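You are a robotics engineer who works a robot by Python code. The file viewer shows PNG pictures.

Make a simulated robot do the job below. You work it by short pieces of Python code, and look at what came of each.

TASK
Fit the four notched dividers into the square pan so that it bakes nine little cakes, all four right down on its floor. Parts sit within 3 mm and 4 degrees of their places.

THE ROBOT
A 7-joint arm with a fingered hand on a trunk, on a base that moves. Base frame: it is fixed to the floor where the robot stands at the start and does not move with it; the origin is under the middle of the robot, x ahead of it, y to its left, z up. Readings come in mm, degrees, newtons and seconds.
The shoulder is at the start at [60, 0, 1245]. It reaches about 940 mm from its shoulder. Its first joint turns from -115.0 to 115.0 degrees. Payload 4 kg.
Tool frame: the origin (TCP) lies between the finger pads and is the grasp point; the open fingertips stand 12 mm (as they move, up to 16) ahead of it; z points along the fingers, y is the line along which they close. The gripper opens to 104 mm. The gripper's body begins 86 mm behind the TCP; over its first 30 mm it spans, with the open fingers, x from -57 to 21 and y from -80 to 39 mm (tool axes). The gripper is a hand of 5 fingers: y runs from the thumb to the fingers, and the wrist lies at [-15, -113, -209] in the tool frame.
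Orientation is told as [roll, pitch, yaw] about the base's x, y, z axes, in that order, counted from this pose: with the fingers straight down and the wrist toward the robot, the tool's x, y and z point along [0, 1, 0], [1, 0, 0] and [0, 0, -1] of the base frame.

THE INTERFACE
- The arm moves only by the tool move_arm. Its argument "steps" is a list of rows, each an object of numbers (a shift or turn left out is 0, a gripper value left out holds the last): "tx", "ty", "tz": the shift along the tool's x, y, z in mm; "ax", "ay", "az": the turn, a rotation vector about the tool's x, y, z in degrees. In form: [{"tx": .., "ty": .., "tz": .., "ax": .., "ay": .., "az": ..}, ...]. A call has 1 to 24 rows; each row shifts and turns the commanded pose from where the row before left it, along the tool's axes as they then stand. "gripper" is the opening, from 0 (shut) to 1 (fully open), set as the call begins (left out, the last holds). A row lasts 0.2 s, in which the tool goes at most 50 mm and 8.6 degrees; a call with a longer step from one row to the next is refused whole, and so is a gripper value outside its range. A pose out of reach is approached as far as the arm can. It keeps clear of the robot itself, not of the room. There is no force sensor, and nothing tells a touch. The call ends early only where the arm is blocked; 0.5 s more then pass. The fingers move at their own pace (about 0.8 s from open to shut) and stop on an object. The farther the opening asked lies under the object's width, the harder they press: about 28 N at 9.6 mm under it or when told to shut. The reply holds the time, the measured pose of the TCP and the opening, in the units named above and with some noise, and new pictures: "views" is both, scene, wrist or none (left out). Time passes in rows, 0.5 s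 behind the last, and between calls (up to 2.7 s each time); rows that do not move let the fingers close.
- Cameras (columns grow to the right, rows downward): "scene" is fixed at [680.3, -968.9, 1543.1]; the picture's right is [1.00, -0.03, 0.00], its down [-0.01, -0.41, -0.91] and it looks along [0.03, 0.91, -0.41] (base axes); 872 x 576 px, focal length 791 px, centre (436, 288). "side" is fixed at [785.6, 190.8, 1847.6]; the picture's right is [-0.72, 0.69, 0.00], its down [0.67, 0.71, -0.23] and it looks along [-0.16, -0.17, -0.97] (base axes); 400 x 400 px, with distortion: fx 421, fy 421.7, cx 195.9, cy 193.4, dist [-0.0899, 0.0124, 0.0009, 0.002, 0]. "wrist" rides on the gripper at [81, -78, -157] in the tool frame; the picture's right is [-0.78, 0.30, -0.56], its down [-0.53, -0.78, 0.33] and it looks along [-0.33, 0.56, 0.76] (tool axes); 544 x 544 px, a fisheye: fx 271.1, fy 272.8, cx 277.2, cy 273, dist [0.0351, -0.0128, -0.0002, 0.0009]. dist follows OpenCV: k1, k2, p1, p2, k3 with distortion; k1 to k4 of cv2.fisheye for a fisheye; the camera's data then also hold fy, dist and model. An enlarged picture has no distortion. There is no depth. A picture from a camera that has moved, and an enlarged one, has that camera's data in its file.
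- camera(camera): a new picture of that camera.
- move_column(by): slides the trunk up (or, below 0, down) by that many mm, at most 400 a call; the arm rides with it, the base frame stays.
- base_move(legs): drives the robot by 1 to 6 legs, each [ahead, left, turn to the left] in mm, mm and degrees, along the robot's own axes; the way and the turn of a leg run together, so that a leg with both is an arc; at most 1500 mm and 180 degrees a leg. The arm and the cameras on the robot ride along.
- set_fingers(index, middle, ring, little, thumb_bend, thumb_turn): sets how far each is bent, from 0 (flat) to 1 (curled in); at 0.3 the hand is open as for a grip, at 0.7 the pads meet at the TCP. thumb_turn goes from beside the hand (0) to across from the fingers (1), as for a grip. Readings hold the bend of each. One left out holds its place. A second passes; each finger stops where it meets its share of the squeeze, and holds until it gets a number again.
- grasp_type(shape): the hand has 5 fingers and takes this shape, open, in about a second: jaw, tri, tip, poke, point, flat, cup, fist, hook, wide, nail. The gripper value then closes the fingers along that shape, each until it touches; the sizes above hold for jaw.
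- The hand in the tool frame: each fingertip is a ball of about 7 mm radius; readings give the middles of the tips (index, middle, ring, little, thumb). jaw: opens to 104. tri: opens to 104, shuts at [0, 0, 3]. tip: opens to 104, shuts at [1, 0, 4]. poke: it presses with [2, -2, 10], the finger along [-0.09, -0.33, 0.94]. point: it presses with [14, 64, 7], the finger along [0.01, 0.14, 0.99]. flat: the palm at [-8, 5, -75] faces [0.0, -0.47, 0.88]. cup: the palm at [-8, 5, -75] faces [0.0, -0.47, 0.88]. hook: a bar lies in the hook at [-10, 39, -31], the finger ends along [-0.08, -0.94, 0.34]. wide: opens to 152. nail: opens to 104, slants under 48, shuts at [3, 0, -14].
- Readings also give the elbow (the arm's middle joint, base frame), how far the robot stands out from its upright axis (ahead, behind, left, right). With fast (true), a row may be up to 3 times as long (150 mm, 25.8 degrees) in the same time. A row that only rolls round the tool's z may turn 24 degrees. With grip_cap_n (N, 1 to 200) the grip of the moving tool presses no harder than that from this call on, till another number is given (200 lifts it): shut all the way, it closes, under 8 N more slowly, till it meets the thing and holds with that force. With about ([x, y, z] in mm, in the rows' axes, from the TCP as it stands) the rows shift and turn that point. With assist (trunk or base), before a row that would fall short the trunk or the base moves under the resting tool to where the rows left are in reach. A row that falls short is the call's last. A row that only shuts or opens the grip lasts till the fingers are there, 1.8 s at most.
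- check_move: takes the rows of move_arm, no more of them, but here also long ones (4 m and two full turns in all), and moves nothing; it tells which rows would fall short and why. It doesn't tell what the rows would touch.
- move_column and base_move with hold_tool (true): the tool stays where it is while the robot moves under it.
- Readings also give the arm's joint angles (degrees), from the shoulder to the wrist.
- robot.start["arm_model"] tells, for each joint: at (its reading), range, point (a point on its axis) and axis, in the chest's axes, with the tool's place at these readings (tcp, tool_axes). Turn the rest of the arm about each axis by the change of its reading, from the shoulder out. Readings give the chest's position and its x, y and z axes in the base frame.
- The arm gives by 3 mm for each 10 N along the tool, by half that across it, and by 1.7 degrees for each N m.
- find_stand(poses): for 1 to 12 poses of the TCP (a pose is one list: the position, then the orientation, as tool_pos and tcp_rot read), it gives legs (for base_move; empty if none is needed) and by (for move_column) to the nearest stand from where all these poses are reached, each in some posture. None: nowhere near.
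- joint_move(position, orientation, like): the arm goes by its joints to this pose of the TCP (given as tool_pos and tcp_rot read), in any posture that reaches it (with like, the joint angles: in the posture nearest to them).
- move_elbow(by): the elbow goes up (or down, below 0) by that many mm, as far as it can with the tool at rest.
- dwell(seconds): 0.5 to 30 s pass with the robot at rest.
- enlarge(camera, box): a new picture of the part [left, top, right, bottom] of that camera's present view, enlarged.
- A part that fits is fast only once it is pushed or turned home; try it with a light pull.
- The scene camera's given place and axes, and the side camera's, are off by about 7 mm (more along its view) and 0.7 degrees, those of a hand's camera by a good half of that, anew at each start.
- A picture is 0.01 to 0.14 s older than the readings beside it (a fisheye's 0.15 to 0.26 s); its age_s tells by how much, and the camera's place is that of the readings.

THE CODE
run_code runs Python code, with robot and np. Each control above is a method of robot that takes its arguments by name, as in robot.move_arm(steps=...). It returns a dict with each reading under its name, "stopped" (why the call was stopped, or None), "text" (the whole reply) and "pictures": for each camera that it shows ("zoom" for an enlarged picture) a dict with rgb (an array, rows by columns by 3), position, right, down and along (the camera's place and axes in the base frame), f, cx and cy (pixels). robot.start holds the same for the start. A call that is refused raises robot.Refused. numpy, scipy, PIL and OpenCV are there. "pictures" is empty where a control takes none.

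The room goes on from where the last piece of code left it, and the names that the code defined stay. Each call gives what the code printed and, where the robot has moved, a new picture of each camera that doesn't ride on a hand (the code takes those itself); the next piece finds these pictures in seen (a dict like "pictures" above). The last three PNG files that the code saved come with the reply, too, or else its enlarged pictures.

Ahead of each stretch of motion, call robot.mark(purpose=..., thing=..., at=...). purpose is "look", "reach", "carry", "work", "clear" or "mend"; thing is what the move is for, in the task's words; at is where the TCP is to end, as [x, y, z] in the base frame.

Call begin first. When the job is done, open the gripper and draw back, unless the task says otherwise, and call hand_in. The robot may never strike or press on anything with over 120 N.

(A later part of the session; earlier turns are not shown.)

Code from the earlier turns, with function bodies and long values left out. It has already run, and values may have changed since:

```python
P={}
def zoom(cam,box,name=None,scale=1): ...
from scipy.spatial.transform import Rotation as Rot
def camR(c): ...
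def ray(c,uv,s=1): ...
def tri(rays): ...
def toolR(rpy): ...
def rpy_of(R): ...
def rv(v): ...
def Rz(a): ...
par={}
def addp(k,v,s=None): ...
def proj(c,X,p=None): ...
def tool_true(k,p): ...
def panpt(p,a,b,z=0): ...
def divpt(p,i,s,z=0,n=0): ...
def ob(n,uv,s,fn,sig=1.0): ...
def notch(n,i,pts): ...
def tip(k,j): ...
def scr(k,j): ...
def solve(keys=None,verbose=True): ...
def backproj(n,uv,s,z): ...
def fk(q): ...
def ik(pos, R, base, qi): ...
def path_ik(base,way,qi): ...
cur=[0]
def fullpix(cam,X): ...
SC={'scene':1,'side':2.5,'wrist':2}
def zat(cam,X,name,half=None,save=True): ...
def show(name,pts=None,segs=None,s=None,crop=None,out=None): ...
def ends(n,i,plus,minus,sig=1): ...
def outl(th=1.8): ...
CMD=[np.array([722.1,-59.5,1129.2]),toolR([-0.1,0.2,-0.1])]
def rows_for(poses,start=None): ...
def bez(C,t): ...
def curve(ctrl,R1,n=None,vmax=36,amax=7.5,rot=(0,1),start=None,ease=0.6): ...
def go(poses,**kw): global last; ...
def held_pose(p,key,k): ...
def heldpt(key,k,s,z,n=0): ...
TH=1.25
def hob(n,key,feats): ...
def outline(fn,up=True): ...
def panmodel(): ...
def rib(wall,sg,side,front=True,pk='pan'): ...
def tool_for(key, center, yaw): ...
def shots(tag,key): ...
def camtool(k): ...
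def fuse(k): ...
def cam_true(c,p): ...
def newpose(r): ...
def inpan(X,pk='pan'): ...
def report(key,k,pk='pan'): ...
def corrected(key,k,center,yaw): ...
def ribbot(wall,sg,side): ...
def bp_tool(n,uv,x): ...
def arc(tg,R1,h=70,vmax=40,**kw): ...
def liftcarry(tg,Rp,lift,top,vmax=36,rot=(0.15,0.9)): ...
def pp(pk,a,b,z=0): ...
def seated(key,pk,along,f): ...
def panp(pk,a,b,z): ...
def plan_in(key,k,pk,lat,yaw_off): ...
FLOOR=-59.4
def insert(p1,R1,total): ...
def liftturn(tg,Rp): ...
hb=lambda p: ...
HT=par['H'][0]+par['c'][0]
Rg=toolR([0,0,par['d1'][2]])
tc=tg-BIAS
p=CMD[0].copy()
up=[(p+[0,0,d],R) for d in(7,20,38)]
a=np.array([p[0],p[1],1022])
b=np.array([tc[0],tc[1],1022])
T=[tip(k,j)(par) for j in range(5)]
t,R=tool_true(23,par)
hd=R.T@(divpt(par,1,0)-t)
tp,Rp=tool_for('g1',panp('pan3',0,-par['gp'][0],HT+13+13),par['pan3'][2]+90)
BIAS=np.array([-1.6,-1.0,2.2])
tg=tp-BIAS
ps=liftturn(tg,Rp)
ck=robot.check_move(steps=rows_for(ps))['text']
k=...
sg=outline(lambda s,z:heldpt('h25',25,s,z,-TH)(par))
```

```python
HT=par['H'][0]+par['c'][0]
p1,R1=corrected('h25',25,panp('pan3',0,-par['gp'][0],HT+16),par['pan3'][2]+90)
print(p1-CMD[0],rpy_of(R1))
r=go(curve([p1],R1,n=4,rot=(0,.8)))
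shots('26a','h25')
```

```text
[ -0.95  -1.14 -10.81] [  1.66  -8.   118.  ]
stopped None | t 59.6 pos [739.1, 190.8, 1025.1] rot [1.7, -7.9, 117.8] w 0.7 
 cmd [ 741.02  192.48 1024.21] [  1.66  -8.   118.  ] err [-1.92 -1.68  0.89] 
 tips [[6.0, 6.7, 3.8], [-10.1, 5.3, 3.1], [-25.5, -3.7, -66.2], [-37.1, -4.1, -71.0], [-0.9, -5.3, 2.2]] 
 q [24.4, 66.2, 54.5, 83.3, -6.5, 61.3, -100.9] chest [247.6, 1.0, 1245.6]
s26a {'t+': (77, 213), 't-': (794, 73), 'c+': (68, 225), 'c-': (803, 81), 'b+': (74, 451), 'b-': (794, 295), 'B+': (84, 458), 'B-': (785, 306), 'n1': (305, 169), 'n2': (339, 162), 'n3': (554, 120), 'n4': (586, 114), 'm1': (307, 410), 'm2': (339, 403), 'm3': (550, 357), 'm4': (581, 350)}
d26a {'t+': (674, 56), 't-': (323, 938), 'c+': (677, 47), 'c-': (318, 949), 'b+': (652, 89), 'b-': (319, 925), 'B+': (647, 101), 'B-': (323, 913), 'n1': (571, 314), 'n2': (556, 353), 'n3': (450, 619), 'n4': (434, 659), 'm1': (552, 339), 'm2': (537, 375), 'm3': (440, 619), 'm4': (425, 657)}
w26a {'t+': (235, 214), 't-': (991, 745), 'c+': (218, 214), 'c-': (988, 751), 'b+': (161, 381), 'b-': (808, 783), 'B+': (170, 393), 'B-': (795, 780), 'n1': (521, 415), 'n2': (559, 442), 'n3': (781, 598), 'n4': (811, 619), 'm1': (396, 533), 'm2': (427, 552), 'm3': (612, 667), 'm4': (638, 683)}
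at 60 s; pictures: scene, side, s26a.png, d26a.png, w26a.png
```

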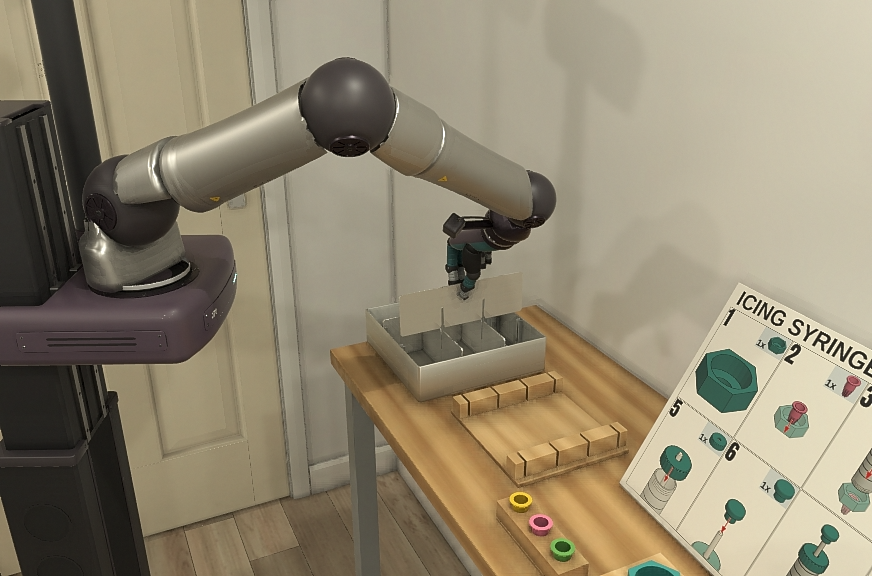

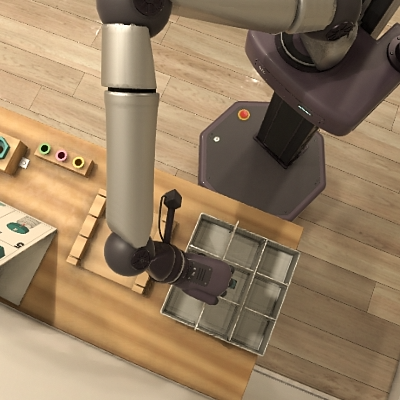

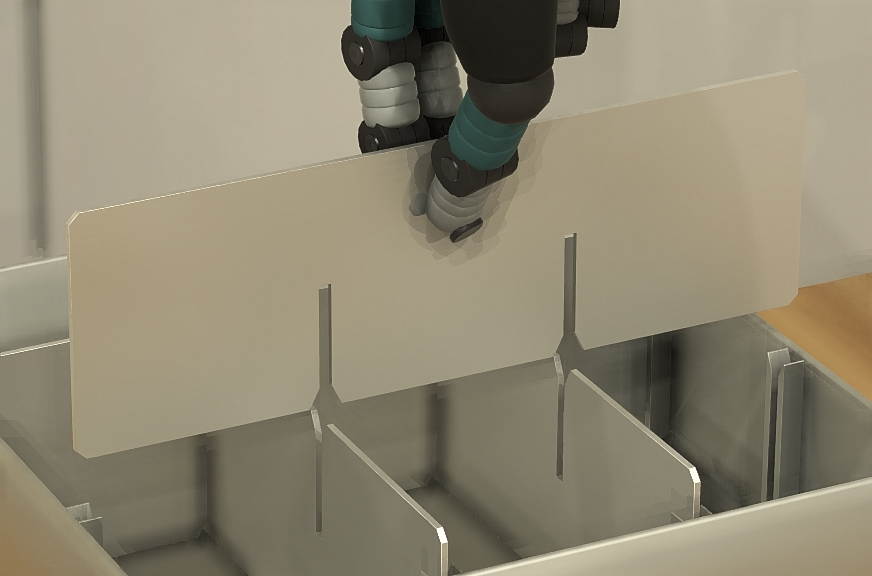

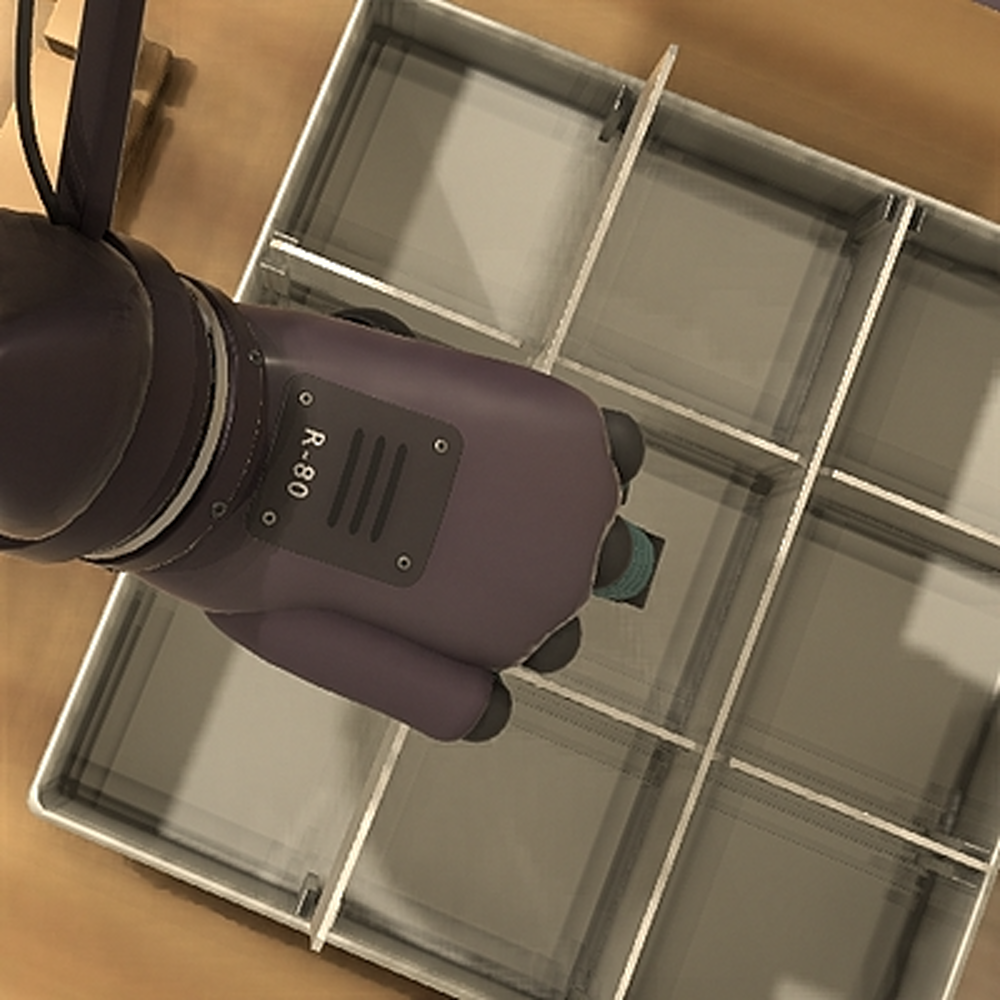

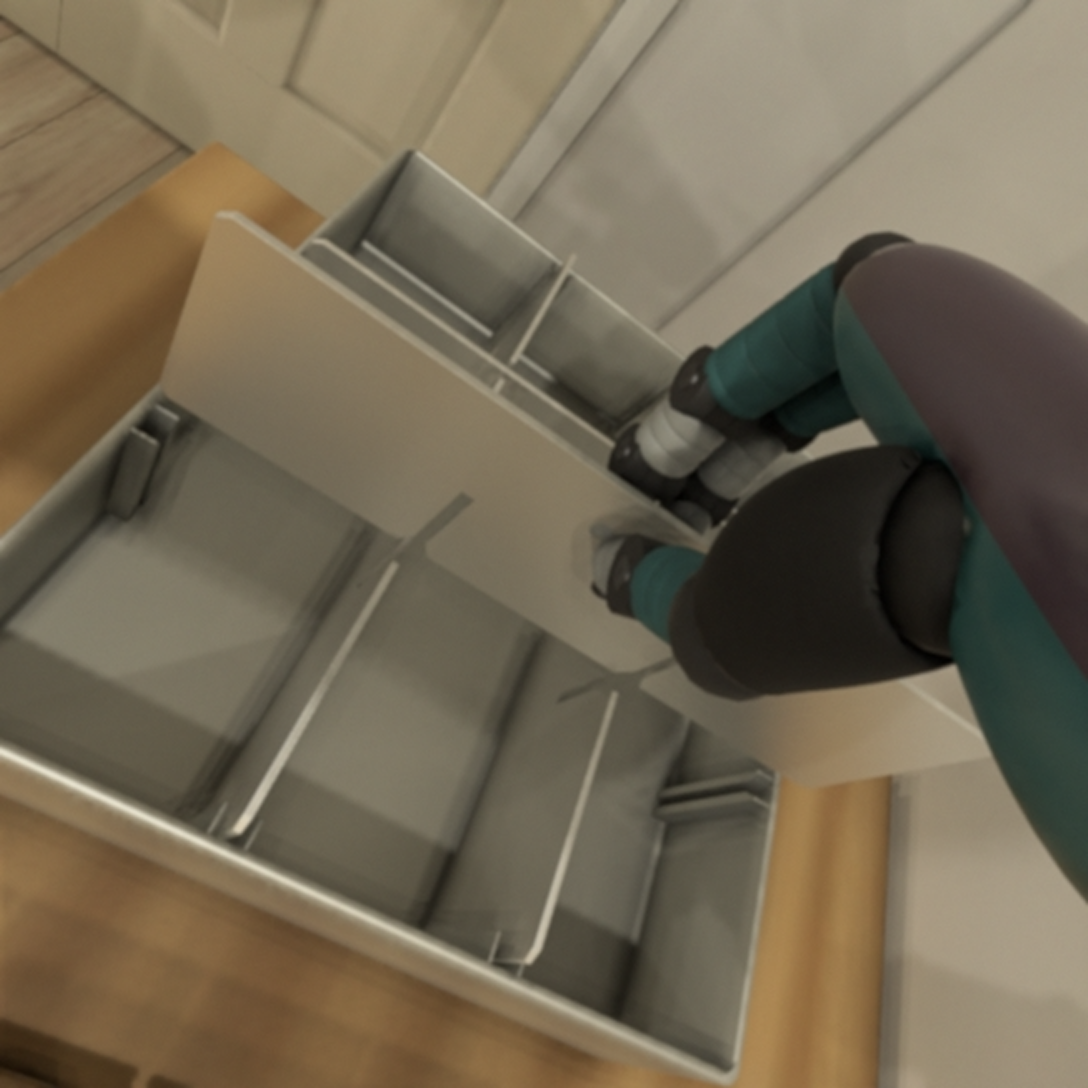

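```python
addp('h26',par['h25'].copy(),[3,3,3,2,2,2])
hob('s26a','h26',{'m1<':(310,410),'m2<':(342,403),'m3<':(554,357),'m4<':(584,350),'t+<':(78,213),'c+<':(69,225),'b+<':(76,450),'B+<':(87,458),'t-<':(795,71),'c-<':(804,78),'b-<':(798,293),'B-<':(789,304)})
hob('d26a','h26',{'t+':(672,55),'c+':(675,46),'t-':(321,938),'c-':(317,949),'b+<':(646,85)})
hob('w26a','h26',{'t+':(235,214),'c+':(218,214),'b+<':(159,385),'b-<':(808,787),'m2<':(425,558)})
for j,uv in enumerate([(268,518),(405,562),(440,445),(306,398)]): ob('d26a',uv,2.5,scr(26,j),.6)
ob('w26a',(413,151),2,pp('pan3',-1,1),1.5); ob('d26a',(32,803),2.5,pp('pan3',1,-1),1.5)
for key,fe in {'e2':{'n4':(395,564),'t-':(240,826),'n1':(514,360)},'e4b':{'n4':(613,694),'t-':(535,952)}}.items():
    for f,uv in fe.items(): ob('w26a',uv,2,seated(key,'pan3','b',f),1.2)
solve(['h26','pose26']); report('h26',26,'pan3')
p1,R1=corrected('h26',26,panp('pan3',-0.2,-par['gp'][0],HT+12),par['pan3'][2]+90)
dr=np.degrees(Rot.from_matrix(R1@CMD[1].T).as_rotvec()); print('correction',p1-CMD[0],dr)
assert np.abs((p1-CMD[0])[:2]).max()<1.8 and np.abs(dr).max()<0.8
r=go([(p1,R1),(p1-[0,0,4],R1),(p1-[0,0,8],R1)]+insert(p1-[0,0,12],R1,-FLOOR+0.2))
shots('27a','h26')
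```

```text
rms 0.6020196777585533
h26 [ -1.86   3.67 -14.38   8.32  -2.16   4.1 ] +- [0.16 0.23 0.38 0.25 0.11 0.12]
pose26 [-0.06 -0.19  0.53  0.12  0.1   0.08] +- [0.14 0.18 0.36 0.08 0.07 0.09]
t+ [-108.47  -36.15   87.74]
t- [108.17 -37.21  88.51]
b+ [-111.04  -36.49   18.68]
b- [111.22 -37.57  19.47]
correction [ 0.23 -0.77 -4.26] [0.18 0.3  0.28]
stopped None | t 63.1 pos [740.4, 189.1, 950.9] rot [1.5, -8.5, 118.3] w 0.8 
 cmd [741.26 191.71 948.34] [  1.85  -8.3  118.26] err [-0.86 -2.61  2.56] 
 tips [[5.9, 5.8, 3.1], [-10.1, 5.3, 3.1], [-25.5, -3.7, -66.2], [-37.1, -4.1, -71.0], [-1.8, -5.0, 2.3]] 
 q [22.5, 74.7, 50.8, 80.6, -9.3, 57.3, -105.3] chest [247.6, 1.0, 1245.6]
s27a {'t+': (84, 232), 't-': (786, 72), 'c+': (74, 244), 'c-': (794, 79), 'b+': (81, 460), 'b-': (787, 285), 'B+': (91, 467), 'B-': (778, 296), 'n1': (307, 181), 'n2': (340, 174), 'n3': (551, 126), 'n4': (582, 119), 'm1': (309, 412), 'm2': (341, 404), 'm3': (548, 353), 'm4': (578, 345)}
d27a {'t+': (673, 57), 't-': (328, 943), 'c+': (676, 48), 'c-': (323, 954), 'b+': (653, 88), 'b-': (324, 933), 'B+': (649, 100), 'B-': (329, 921), 'n1': (572, 316), 'n2': (557, 356), 'n3': (453, 622), 'n4': (437, 663), 'm1': (555, 341), 'm2': (540, 378), 'm3': (444, 625), 'm4': (429, 663)}
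w27a {'t+': (235, 215), 't-': (989, 743), 'c+': (218, 215), 'c-': (987, 750), 'b+': (161, 383), 'b-': (806, 783), 'B+': (170, 395), 'B-': (794, 780), 'n1': (520, 415), 'n2': (558, 441), 'n3': (779, 596), 'n4': (809, 617), 'm1': (395, 534), 'm2': (426, 553), 'm3': (611, 667), 'm4': (637, 683)}
at 63 s; pictures: scene, side, s27a.png, d27a.png, w27a.png
```

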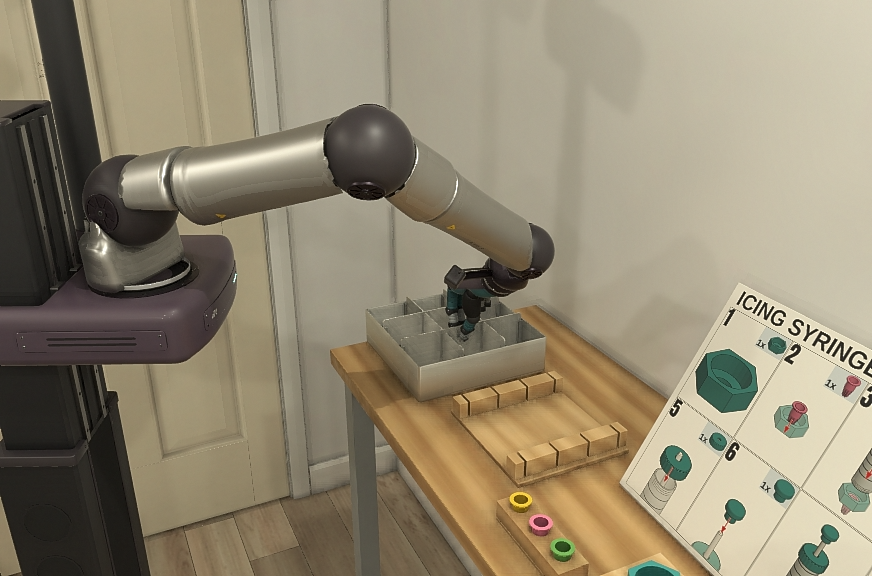

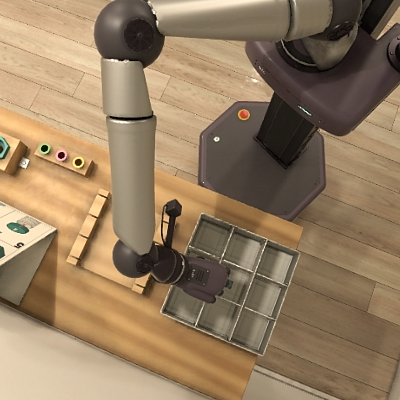

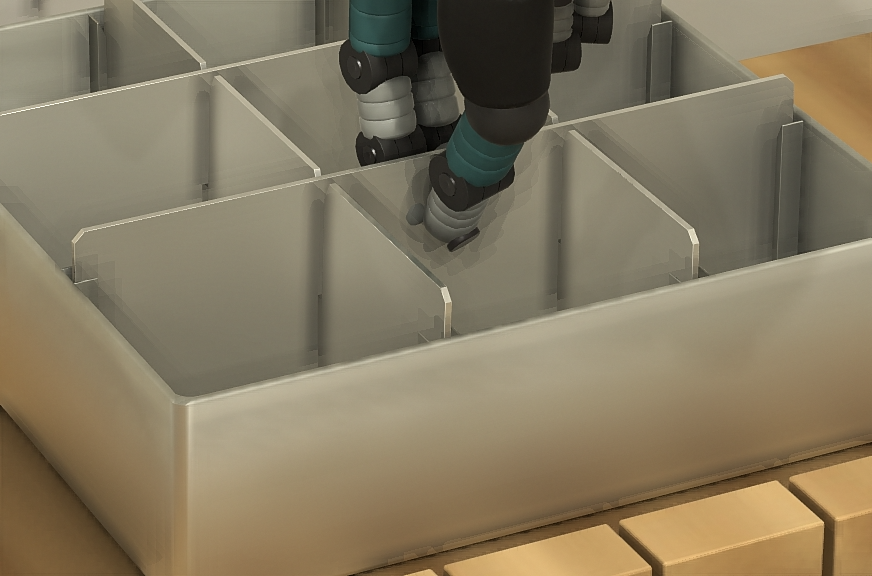

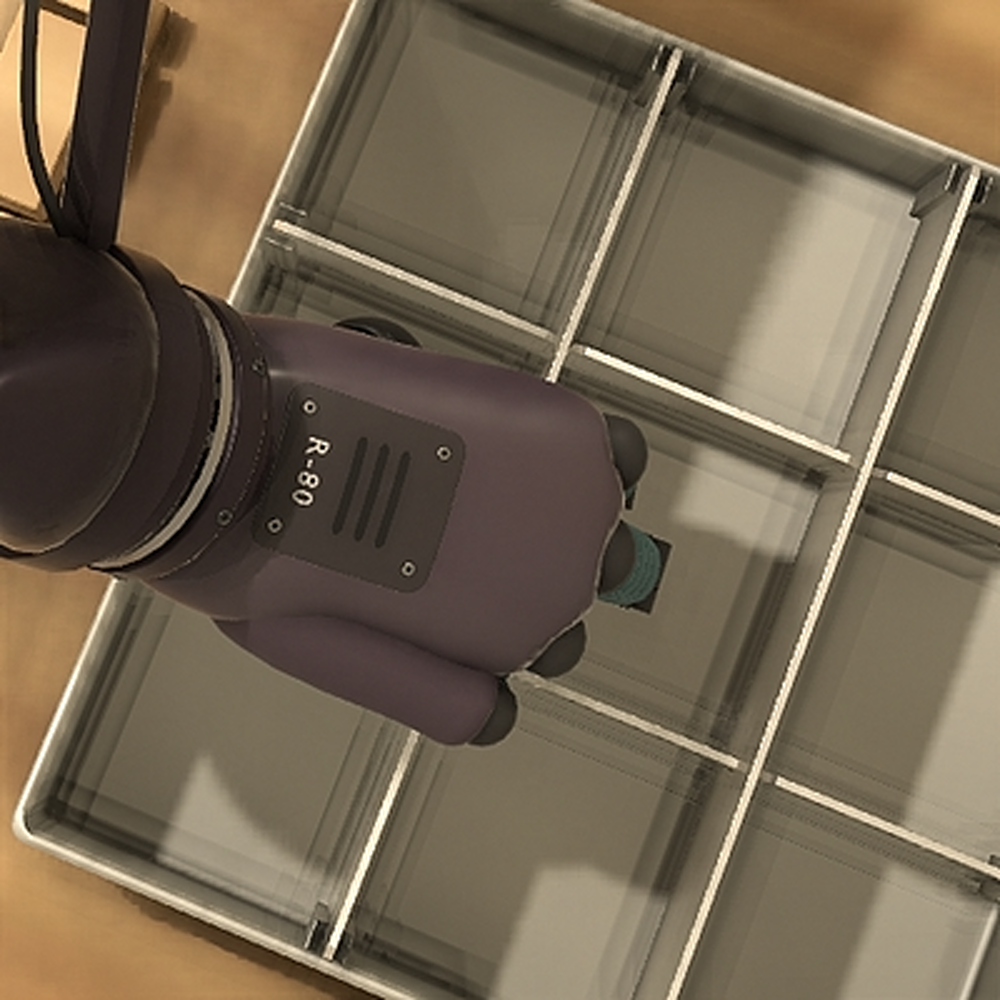

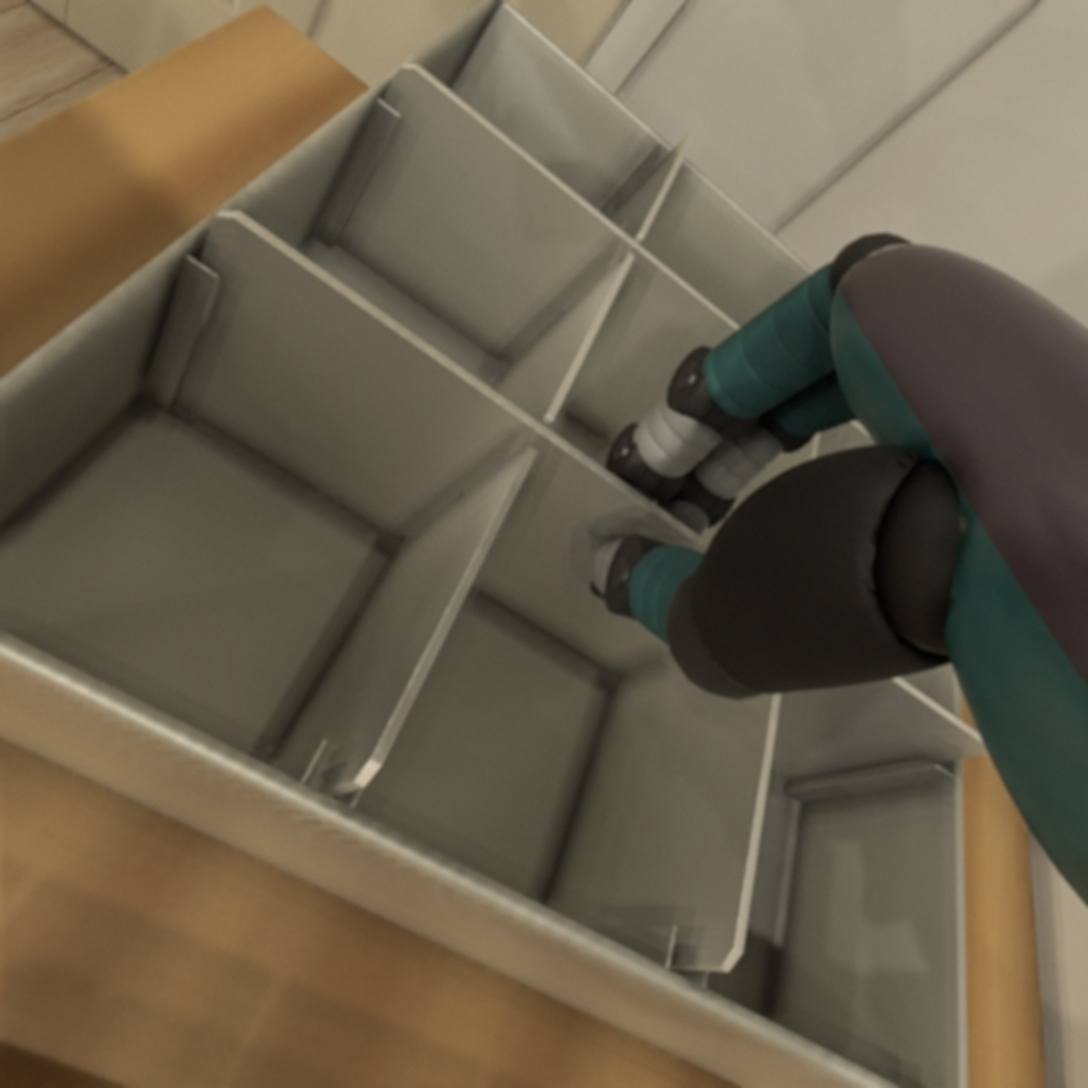

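```python
p=CMD[0].copy(); R=CMD[1]
end=np.array([660,60,1130.])
robot.mark(purpose='clear',thing='second divider with its notches down',at=[float(x) for x in end])
r=go([(p,R),(p,R)]+[(p+[0,0,d],R) for d in(7,20,38,55)],gripper=0.16)
ps=curve([CMD[0]+[0,0,70],end],toolR([0,0,75]),vmax=34,amax=8)
ck=robot.check_move(steps=rows_for(ps))['text']; print(ck); assert 'every row is in reach' in ck
r=go(ps,gripper=1.0)
zat('scene',[panpt(par,a,b,z) for a in(-115,115) for b in(-115,115) for z in(15,-20)],'sF'); zat('side',[panpt(par,a,b) for a in(-115,115) for b in(-115,115)],'dF')
zat('wrist',[panpt(par,a,b) for a in(-115,115) for b in(-115,115)],'wF')
```

```text
stopped None | t 65.5 pos [739.8, 190.3, 1003.9] rot [1.5, -8.4, 118.3] w 17.9 
 cmd [ 741.26  191.71 1003.34] [  1.85  -8.3  118.26] err [-1.46 -1.41  0.56] 
 tips [[8.8, 15.2, 4.0], [-8.9, 14.5, 3.3], [-25.1, -6.9, -54.9], [-35.5, -8.4, -62.6], [-0.1, -15.6, 1.9]] 
 q [24.0, 68.8, 53.5, 82.5, -7.3, 60.4, -102.5] chest [247.5, 1.0, 1245.6]
every row is in reach
fingertips at the last pose, as now bent (base frame): [[654.0, 75.0, 1127.0], [671.0, 70.0, 1128.0], [681.0, 45.0, 1186.0], [691.0, 40.0, 1193.0], [654.0, 43.0, 1128.0]]
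stopped None | t 67.7 pos [658.1, 59.3, 1131.9] rot [-0.1, -0.1, 74.9] w 97.5 
 cmd [ 660.   60. 1130.] [ 0.  0. 75.] err [-1.9 -0.7  1.9] 
 tips [[8.7, 57.7, 3.0], [-7.6, 59.2, 4.0], [-25.1, -6.9, -54.9], [-35.5, -8.4, -62.6], [-0.7, -60.3, 0.4]] 
 q [64.4, 30.0, 66.6, 119.1, 13.8, 40.3, -88.0] chest [245.4, -1.1, 1245.3]
at 68 s; pictures: scene, side, sF.png, dF.png, wF.png
```

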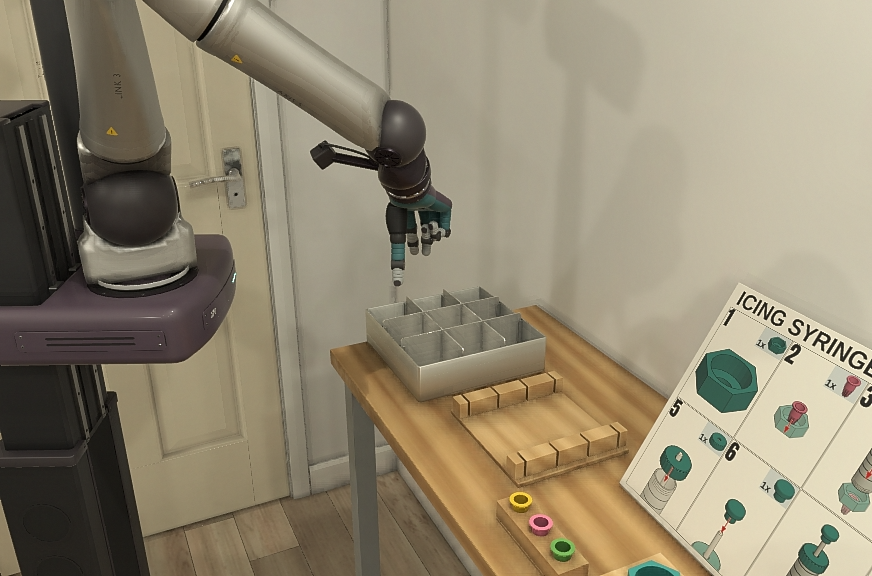

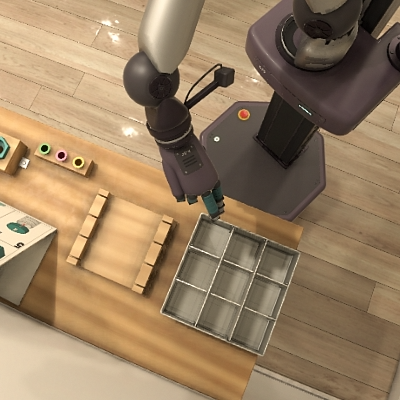

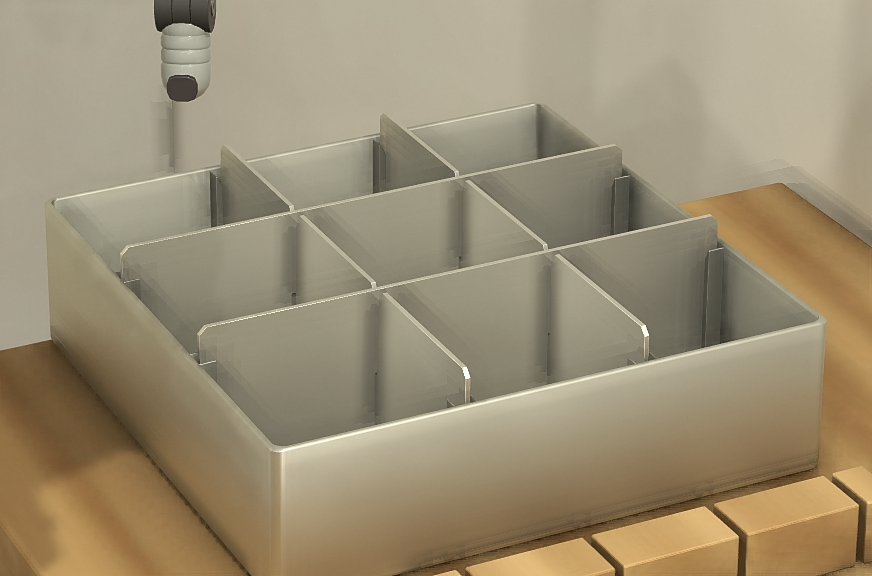

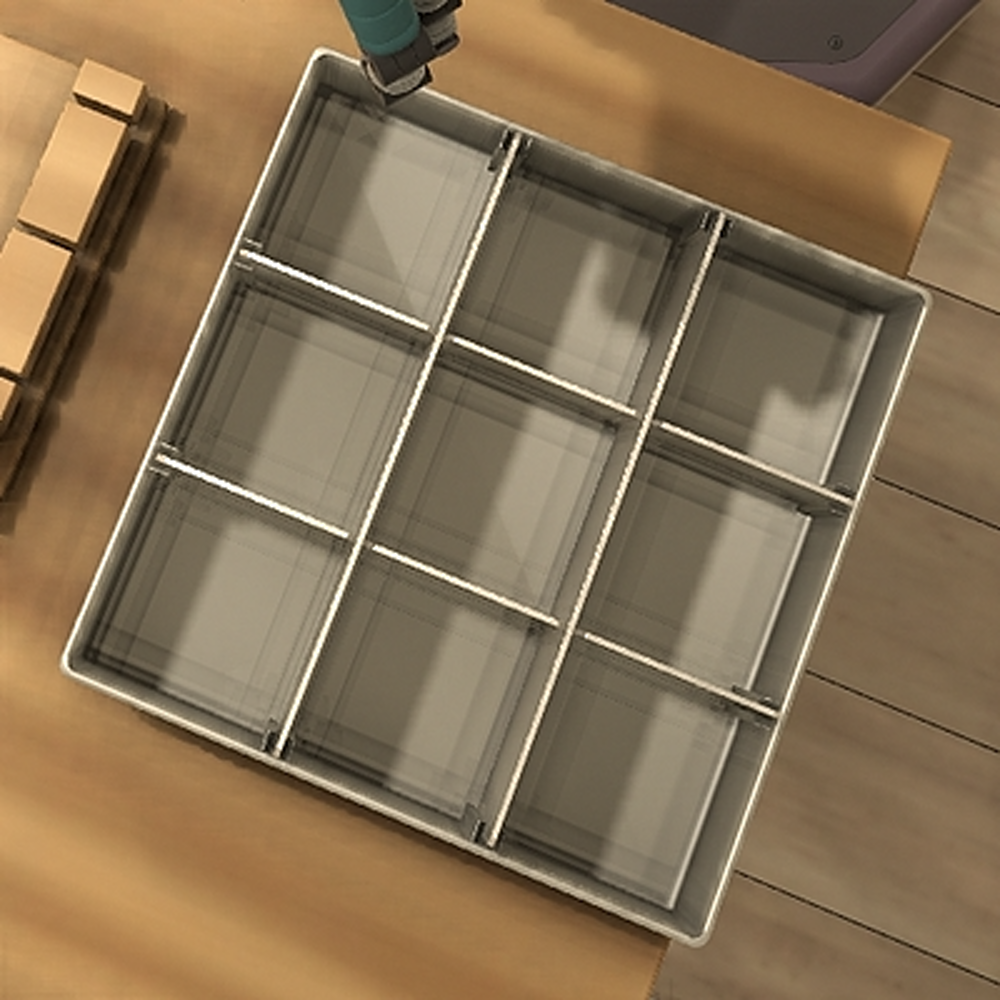

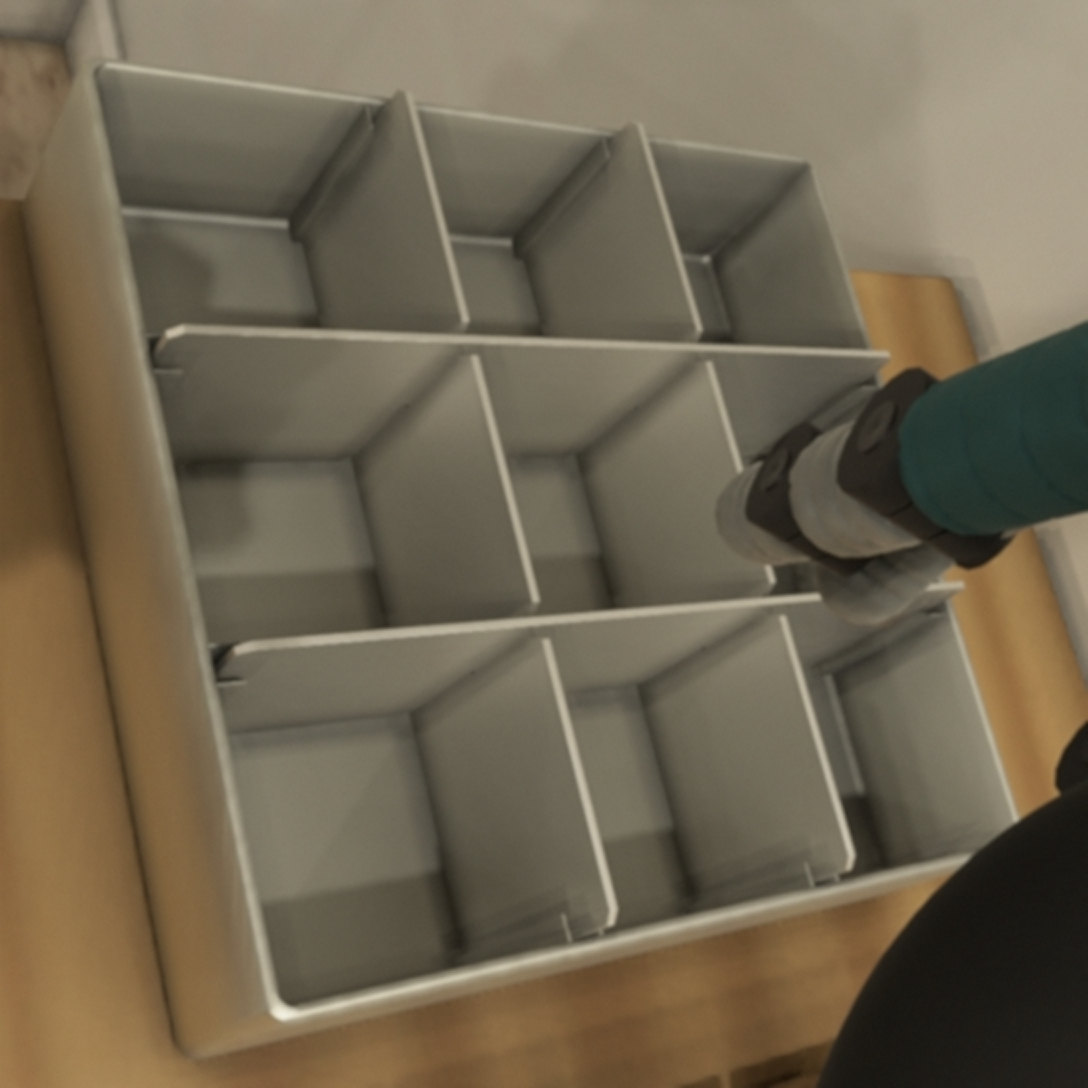

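```python
def rayT(n,uv):
    c=P[n]; o,R=cam_true(c,par); u=(np.array(uv)+.5)/SC[c['cam']]-.5
    d=R.T@np.array([(u[0]-c['cx'])/c['f'],(u[1]-c['cy'])/c['f'],1]); return o,d/np.linalg.norm(d)
print('expected top over rim',par['H'][0]+par['c'][0]+par['fz'][0],'slots at +-',par['gp'][0],'ends at +-',par['L'][0]/2-par['c'][0])
for nm,s_,d_ in[('low near -',(466,367),(247,254)),('low near +',(226,146),(842,502)),('low far -',(644,324),(165,460)),('low far +',(385,114),(769,711)),
 ('up far +',(128,246),(721,221)),('up far -',(615,145),(493,838)),('up near +',(206,325),(517,140)),('up near -',(710,215),(281,746))]:
    X,e=tri([rayT('sF',s_),rayT('dF',d_)]); print(nm,inpan(X,'pan3'),np.round(e,2))
```

```text
expected top over rim 12.765850683969433 slots at +- 37.553929472603286 ends at +- 108.31895456622085
low near - [ -36.57 -109.23   13.36] [0.07 0.07]
low near + [-36.23 106.72  12.36] [0.76 0.76]
low far - [  37.6  -108.37   13.52] [0.01 0.01]
low far + [ 36.42 106.72  12.73] [0.45 0.45]
up far + [-108.65   36.65   13.  ] [0.22 0.22]
up far - [107.87  37.16  12.59] [0.27 0.27]
up near + [-108.02  -38.12   13.41] [0.03 0.03]
up near - [107.94 -37.68  12.84] [0.22 0.22]
at 68 s; pictures: none, as the robot has not moved
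```

Request:
hand_in()

```text
Handed in.
```

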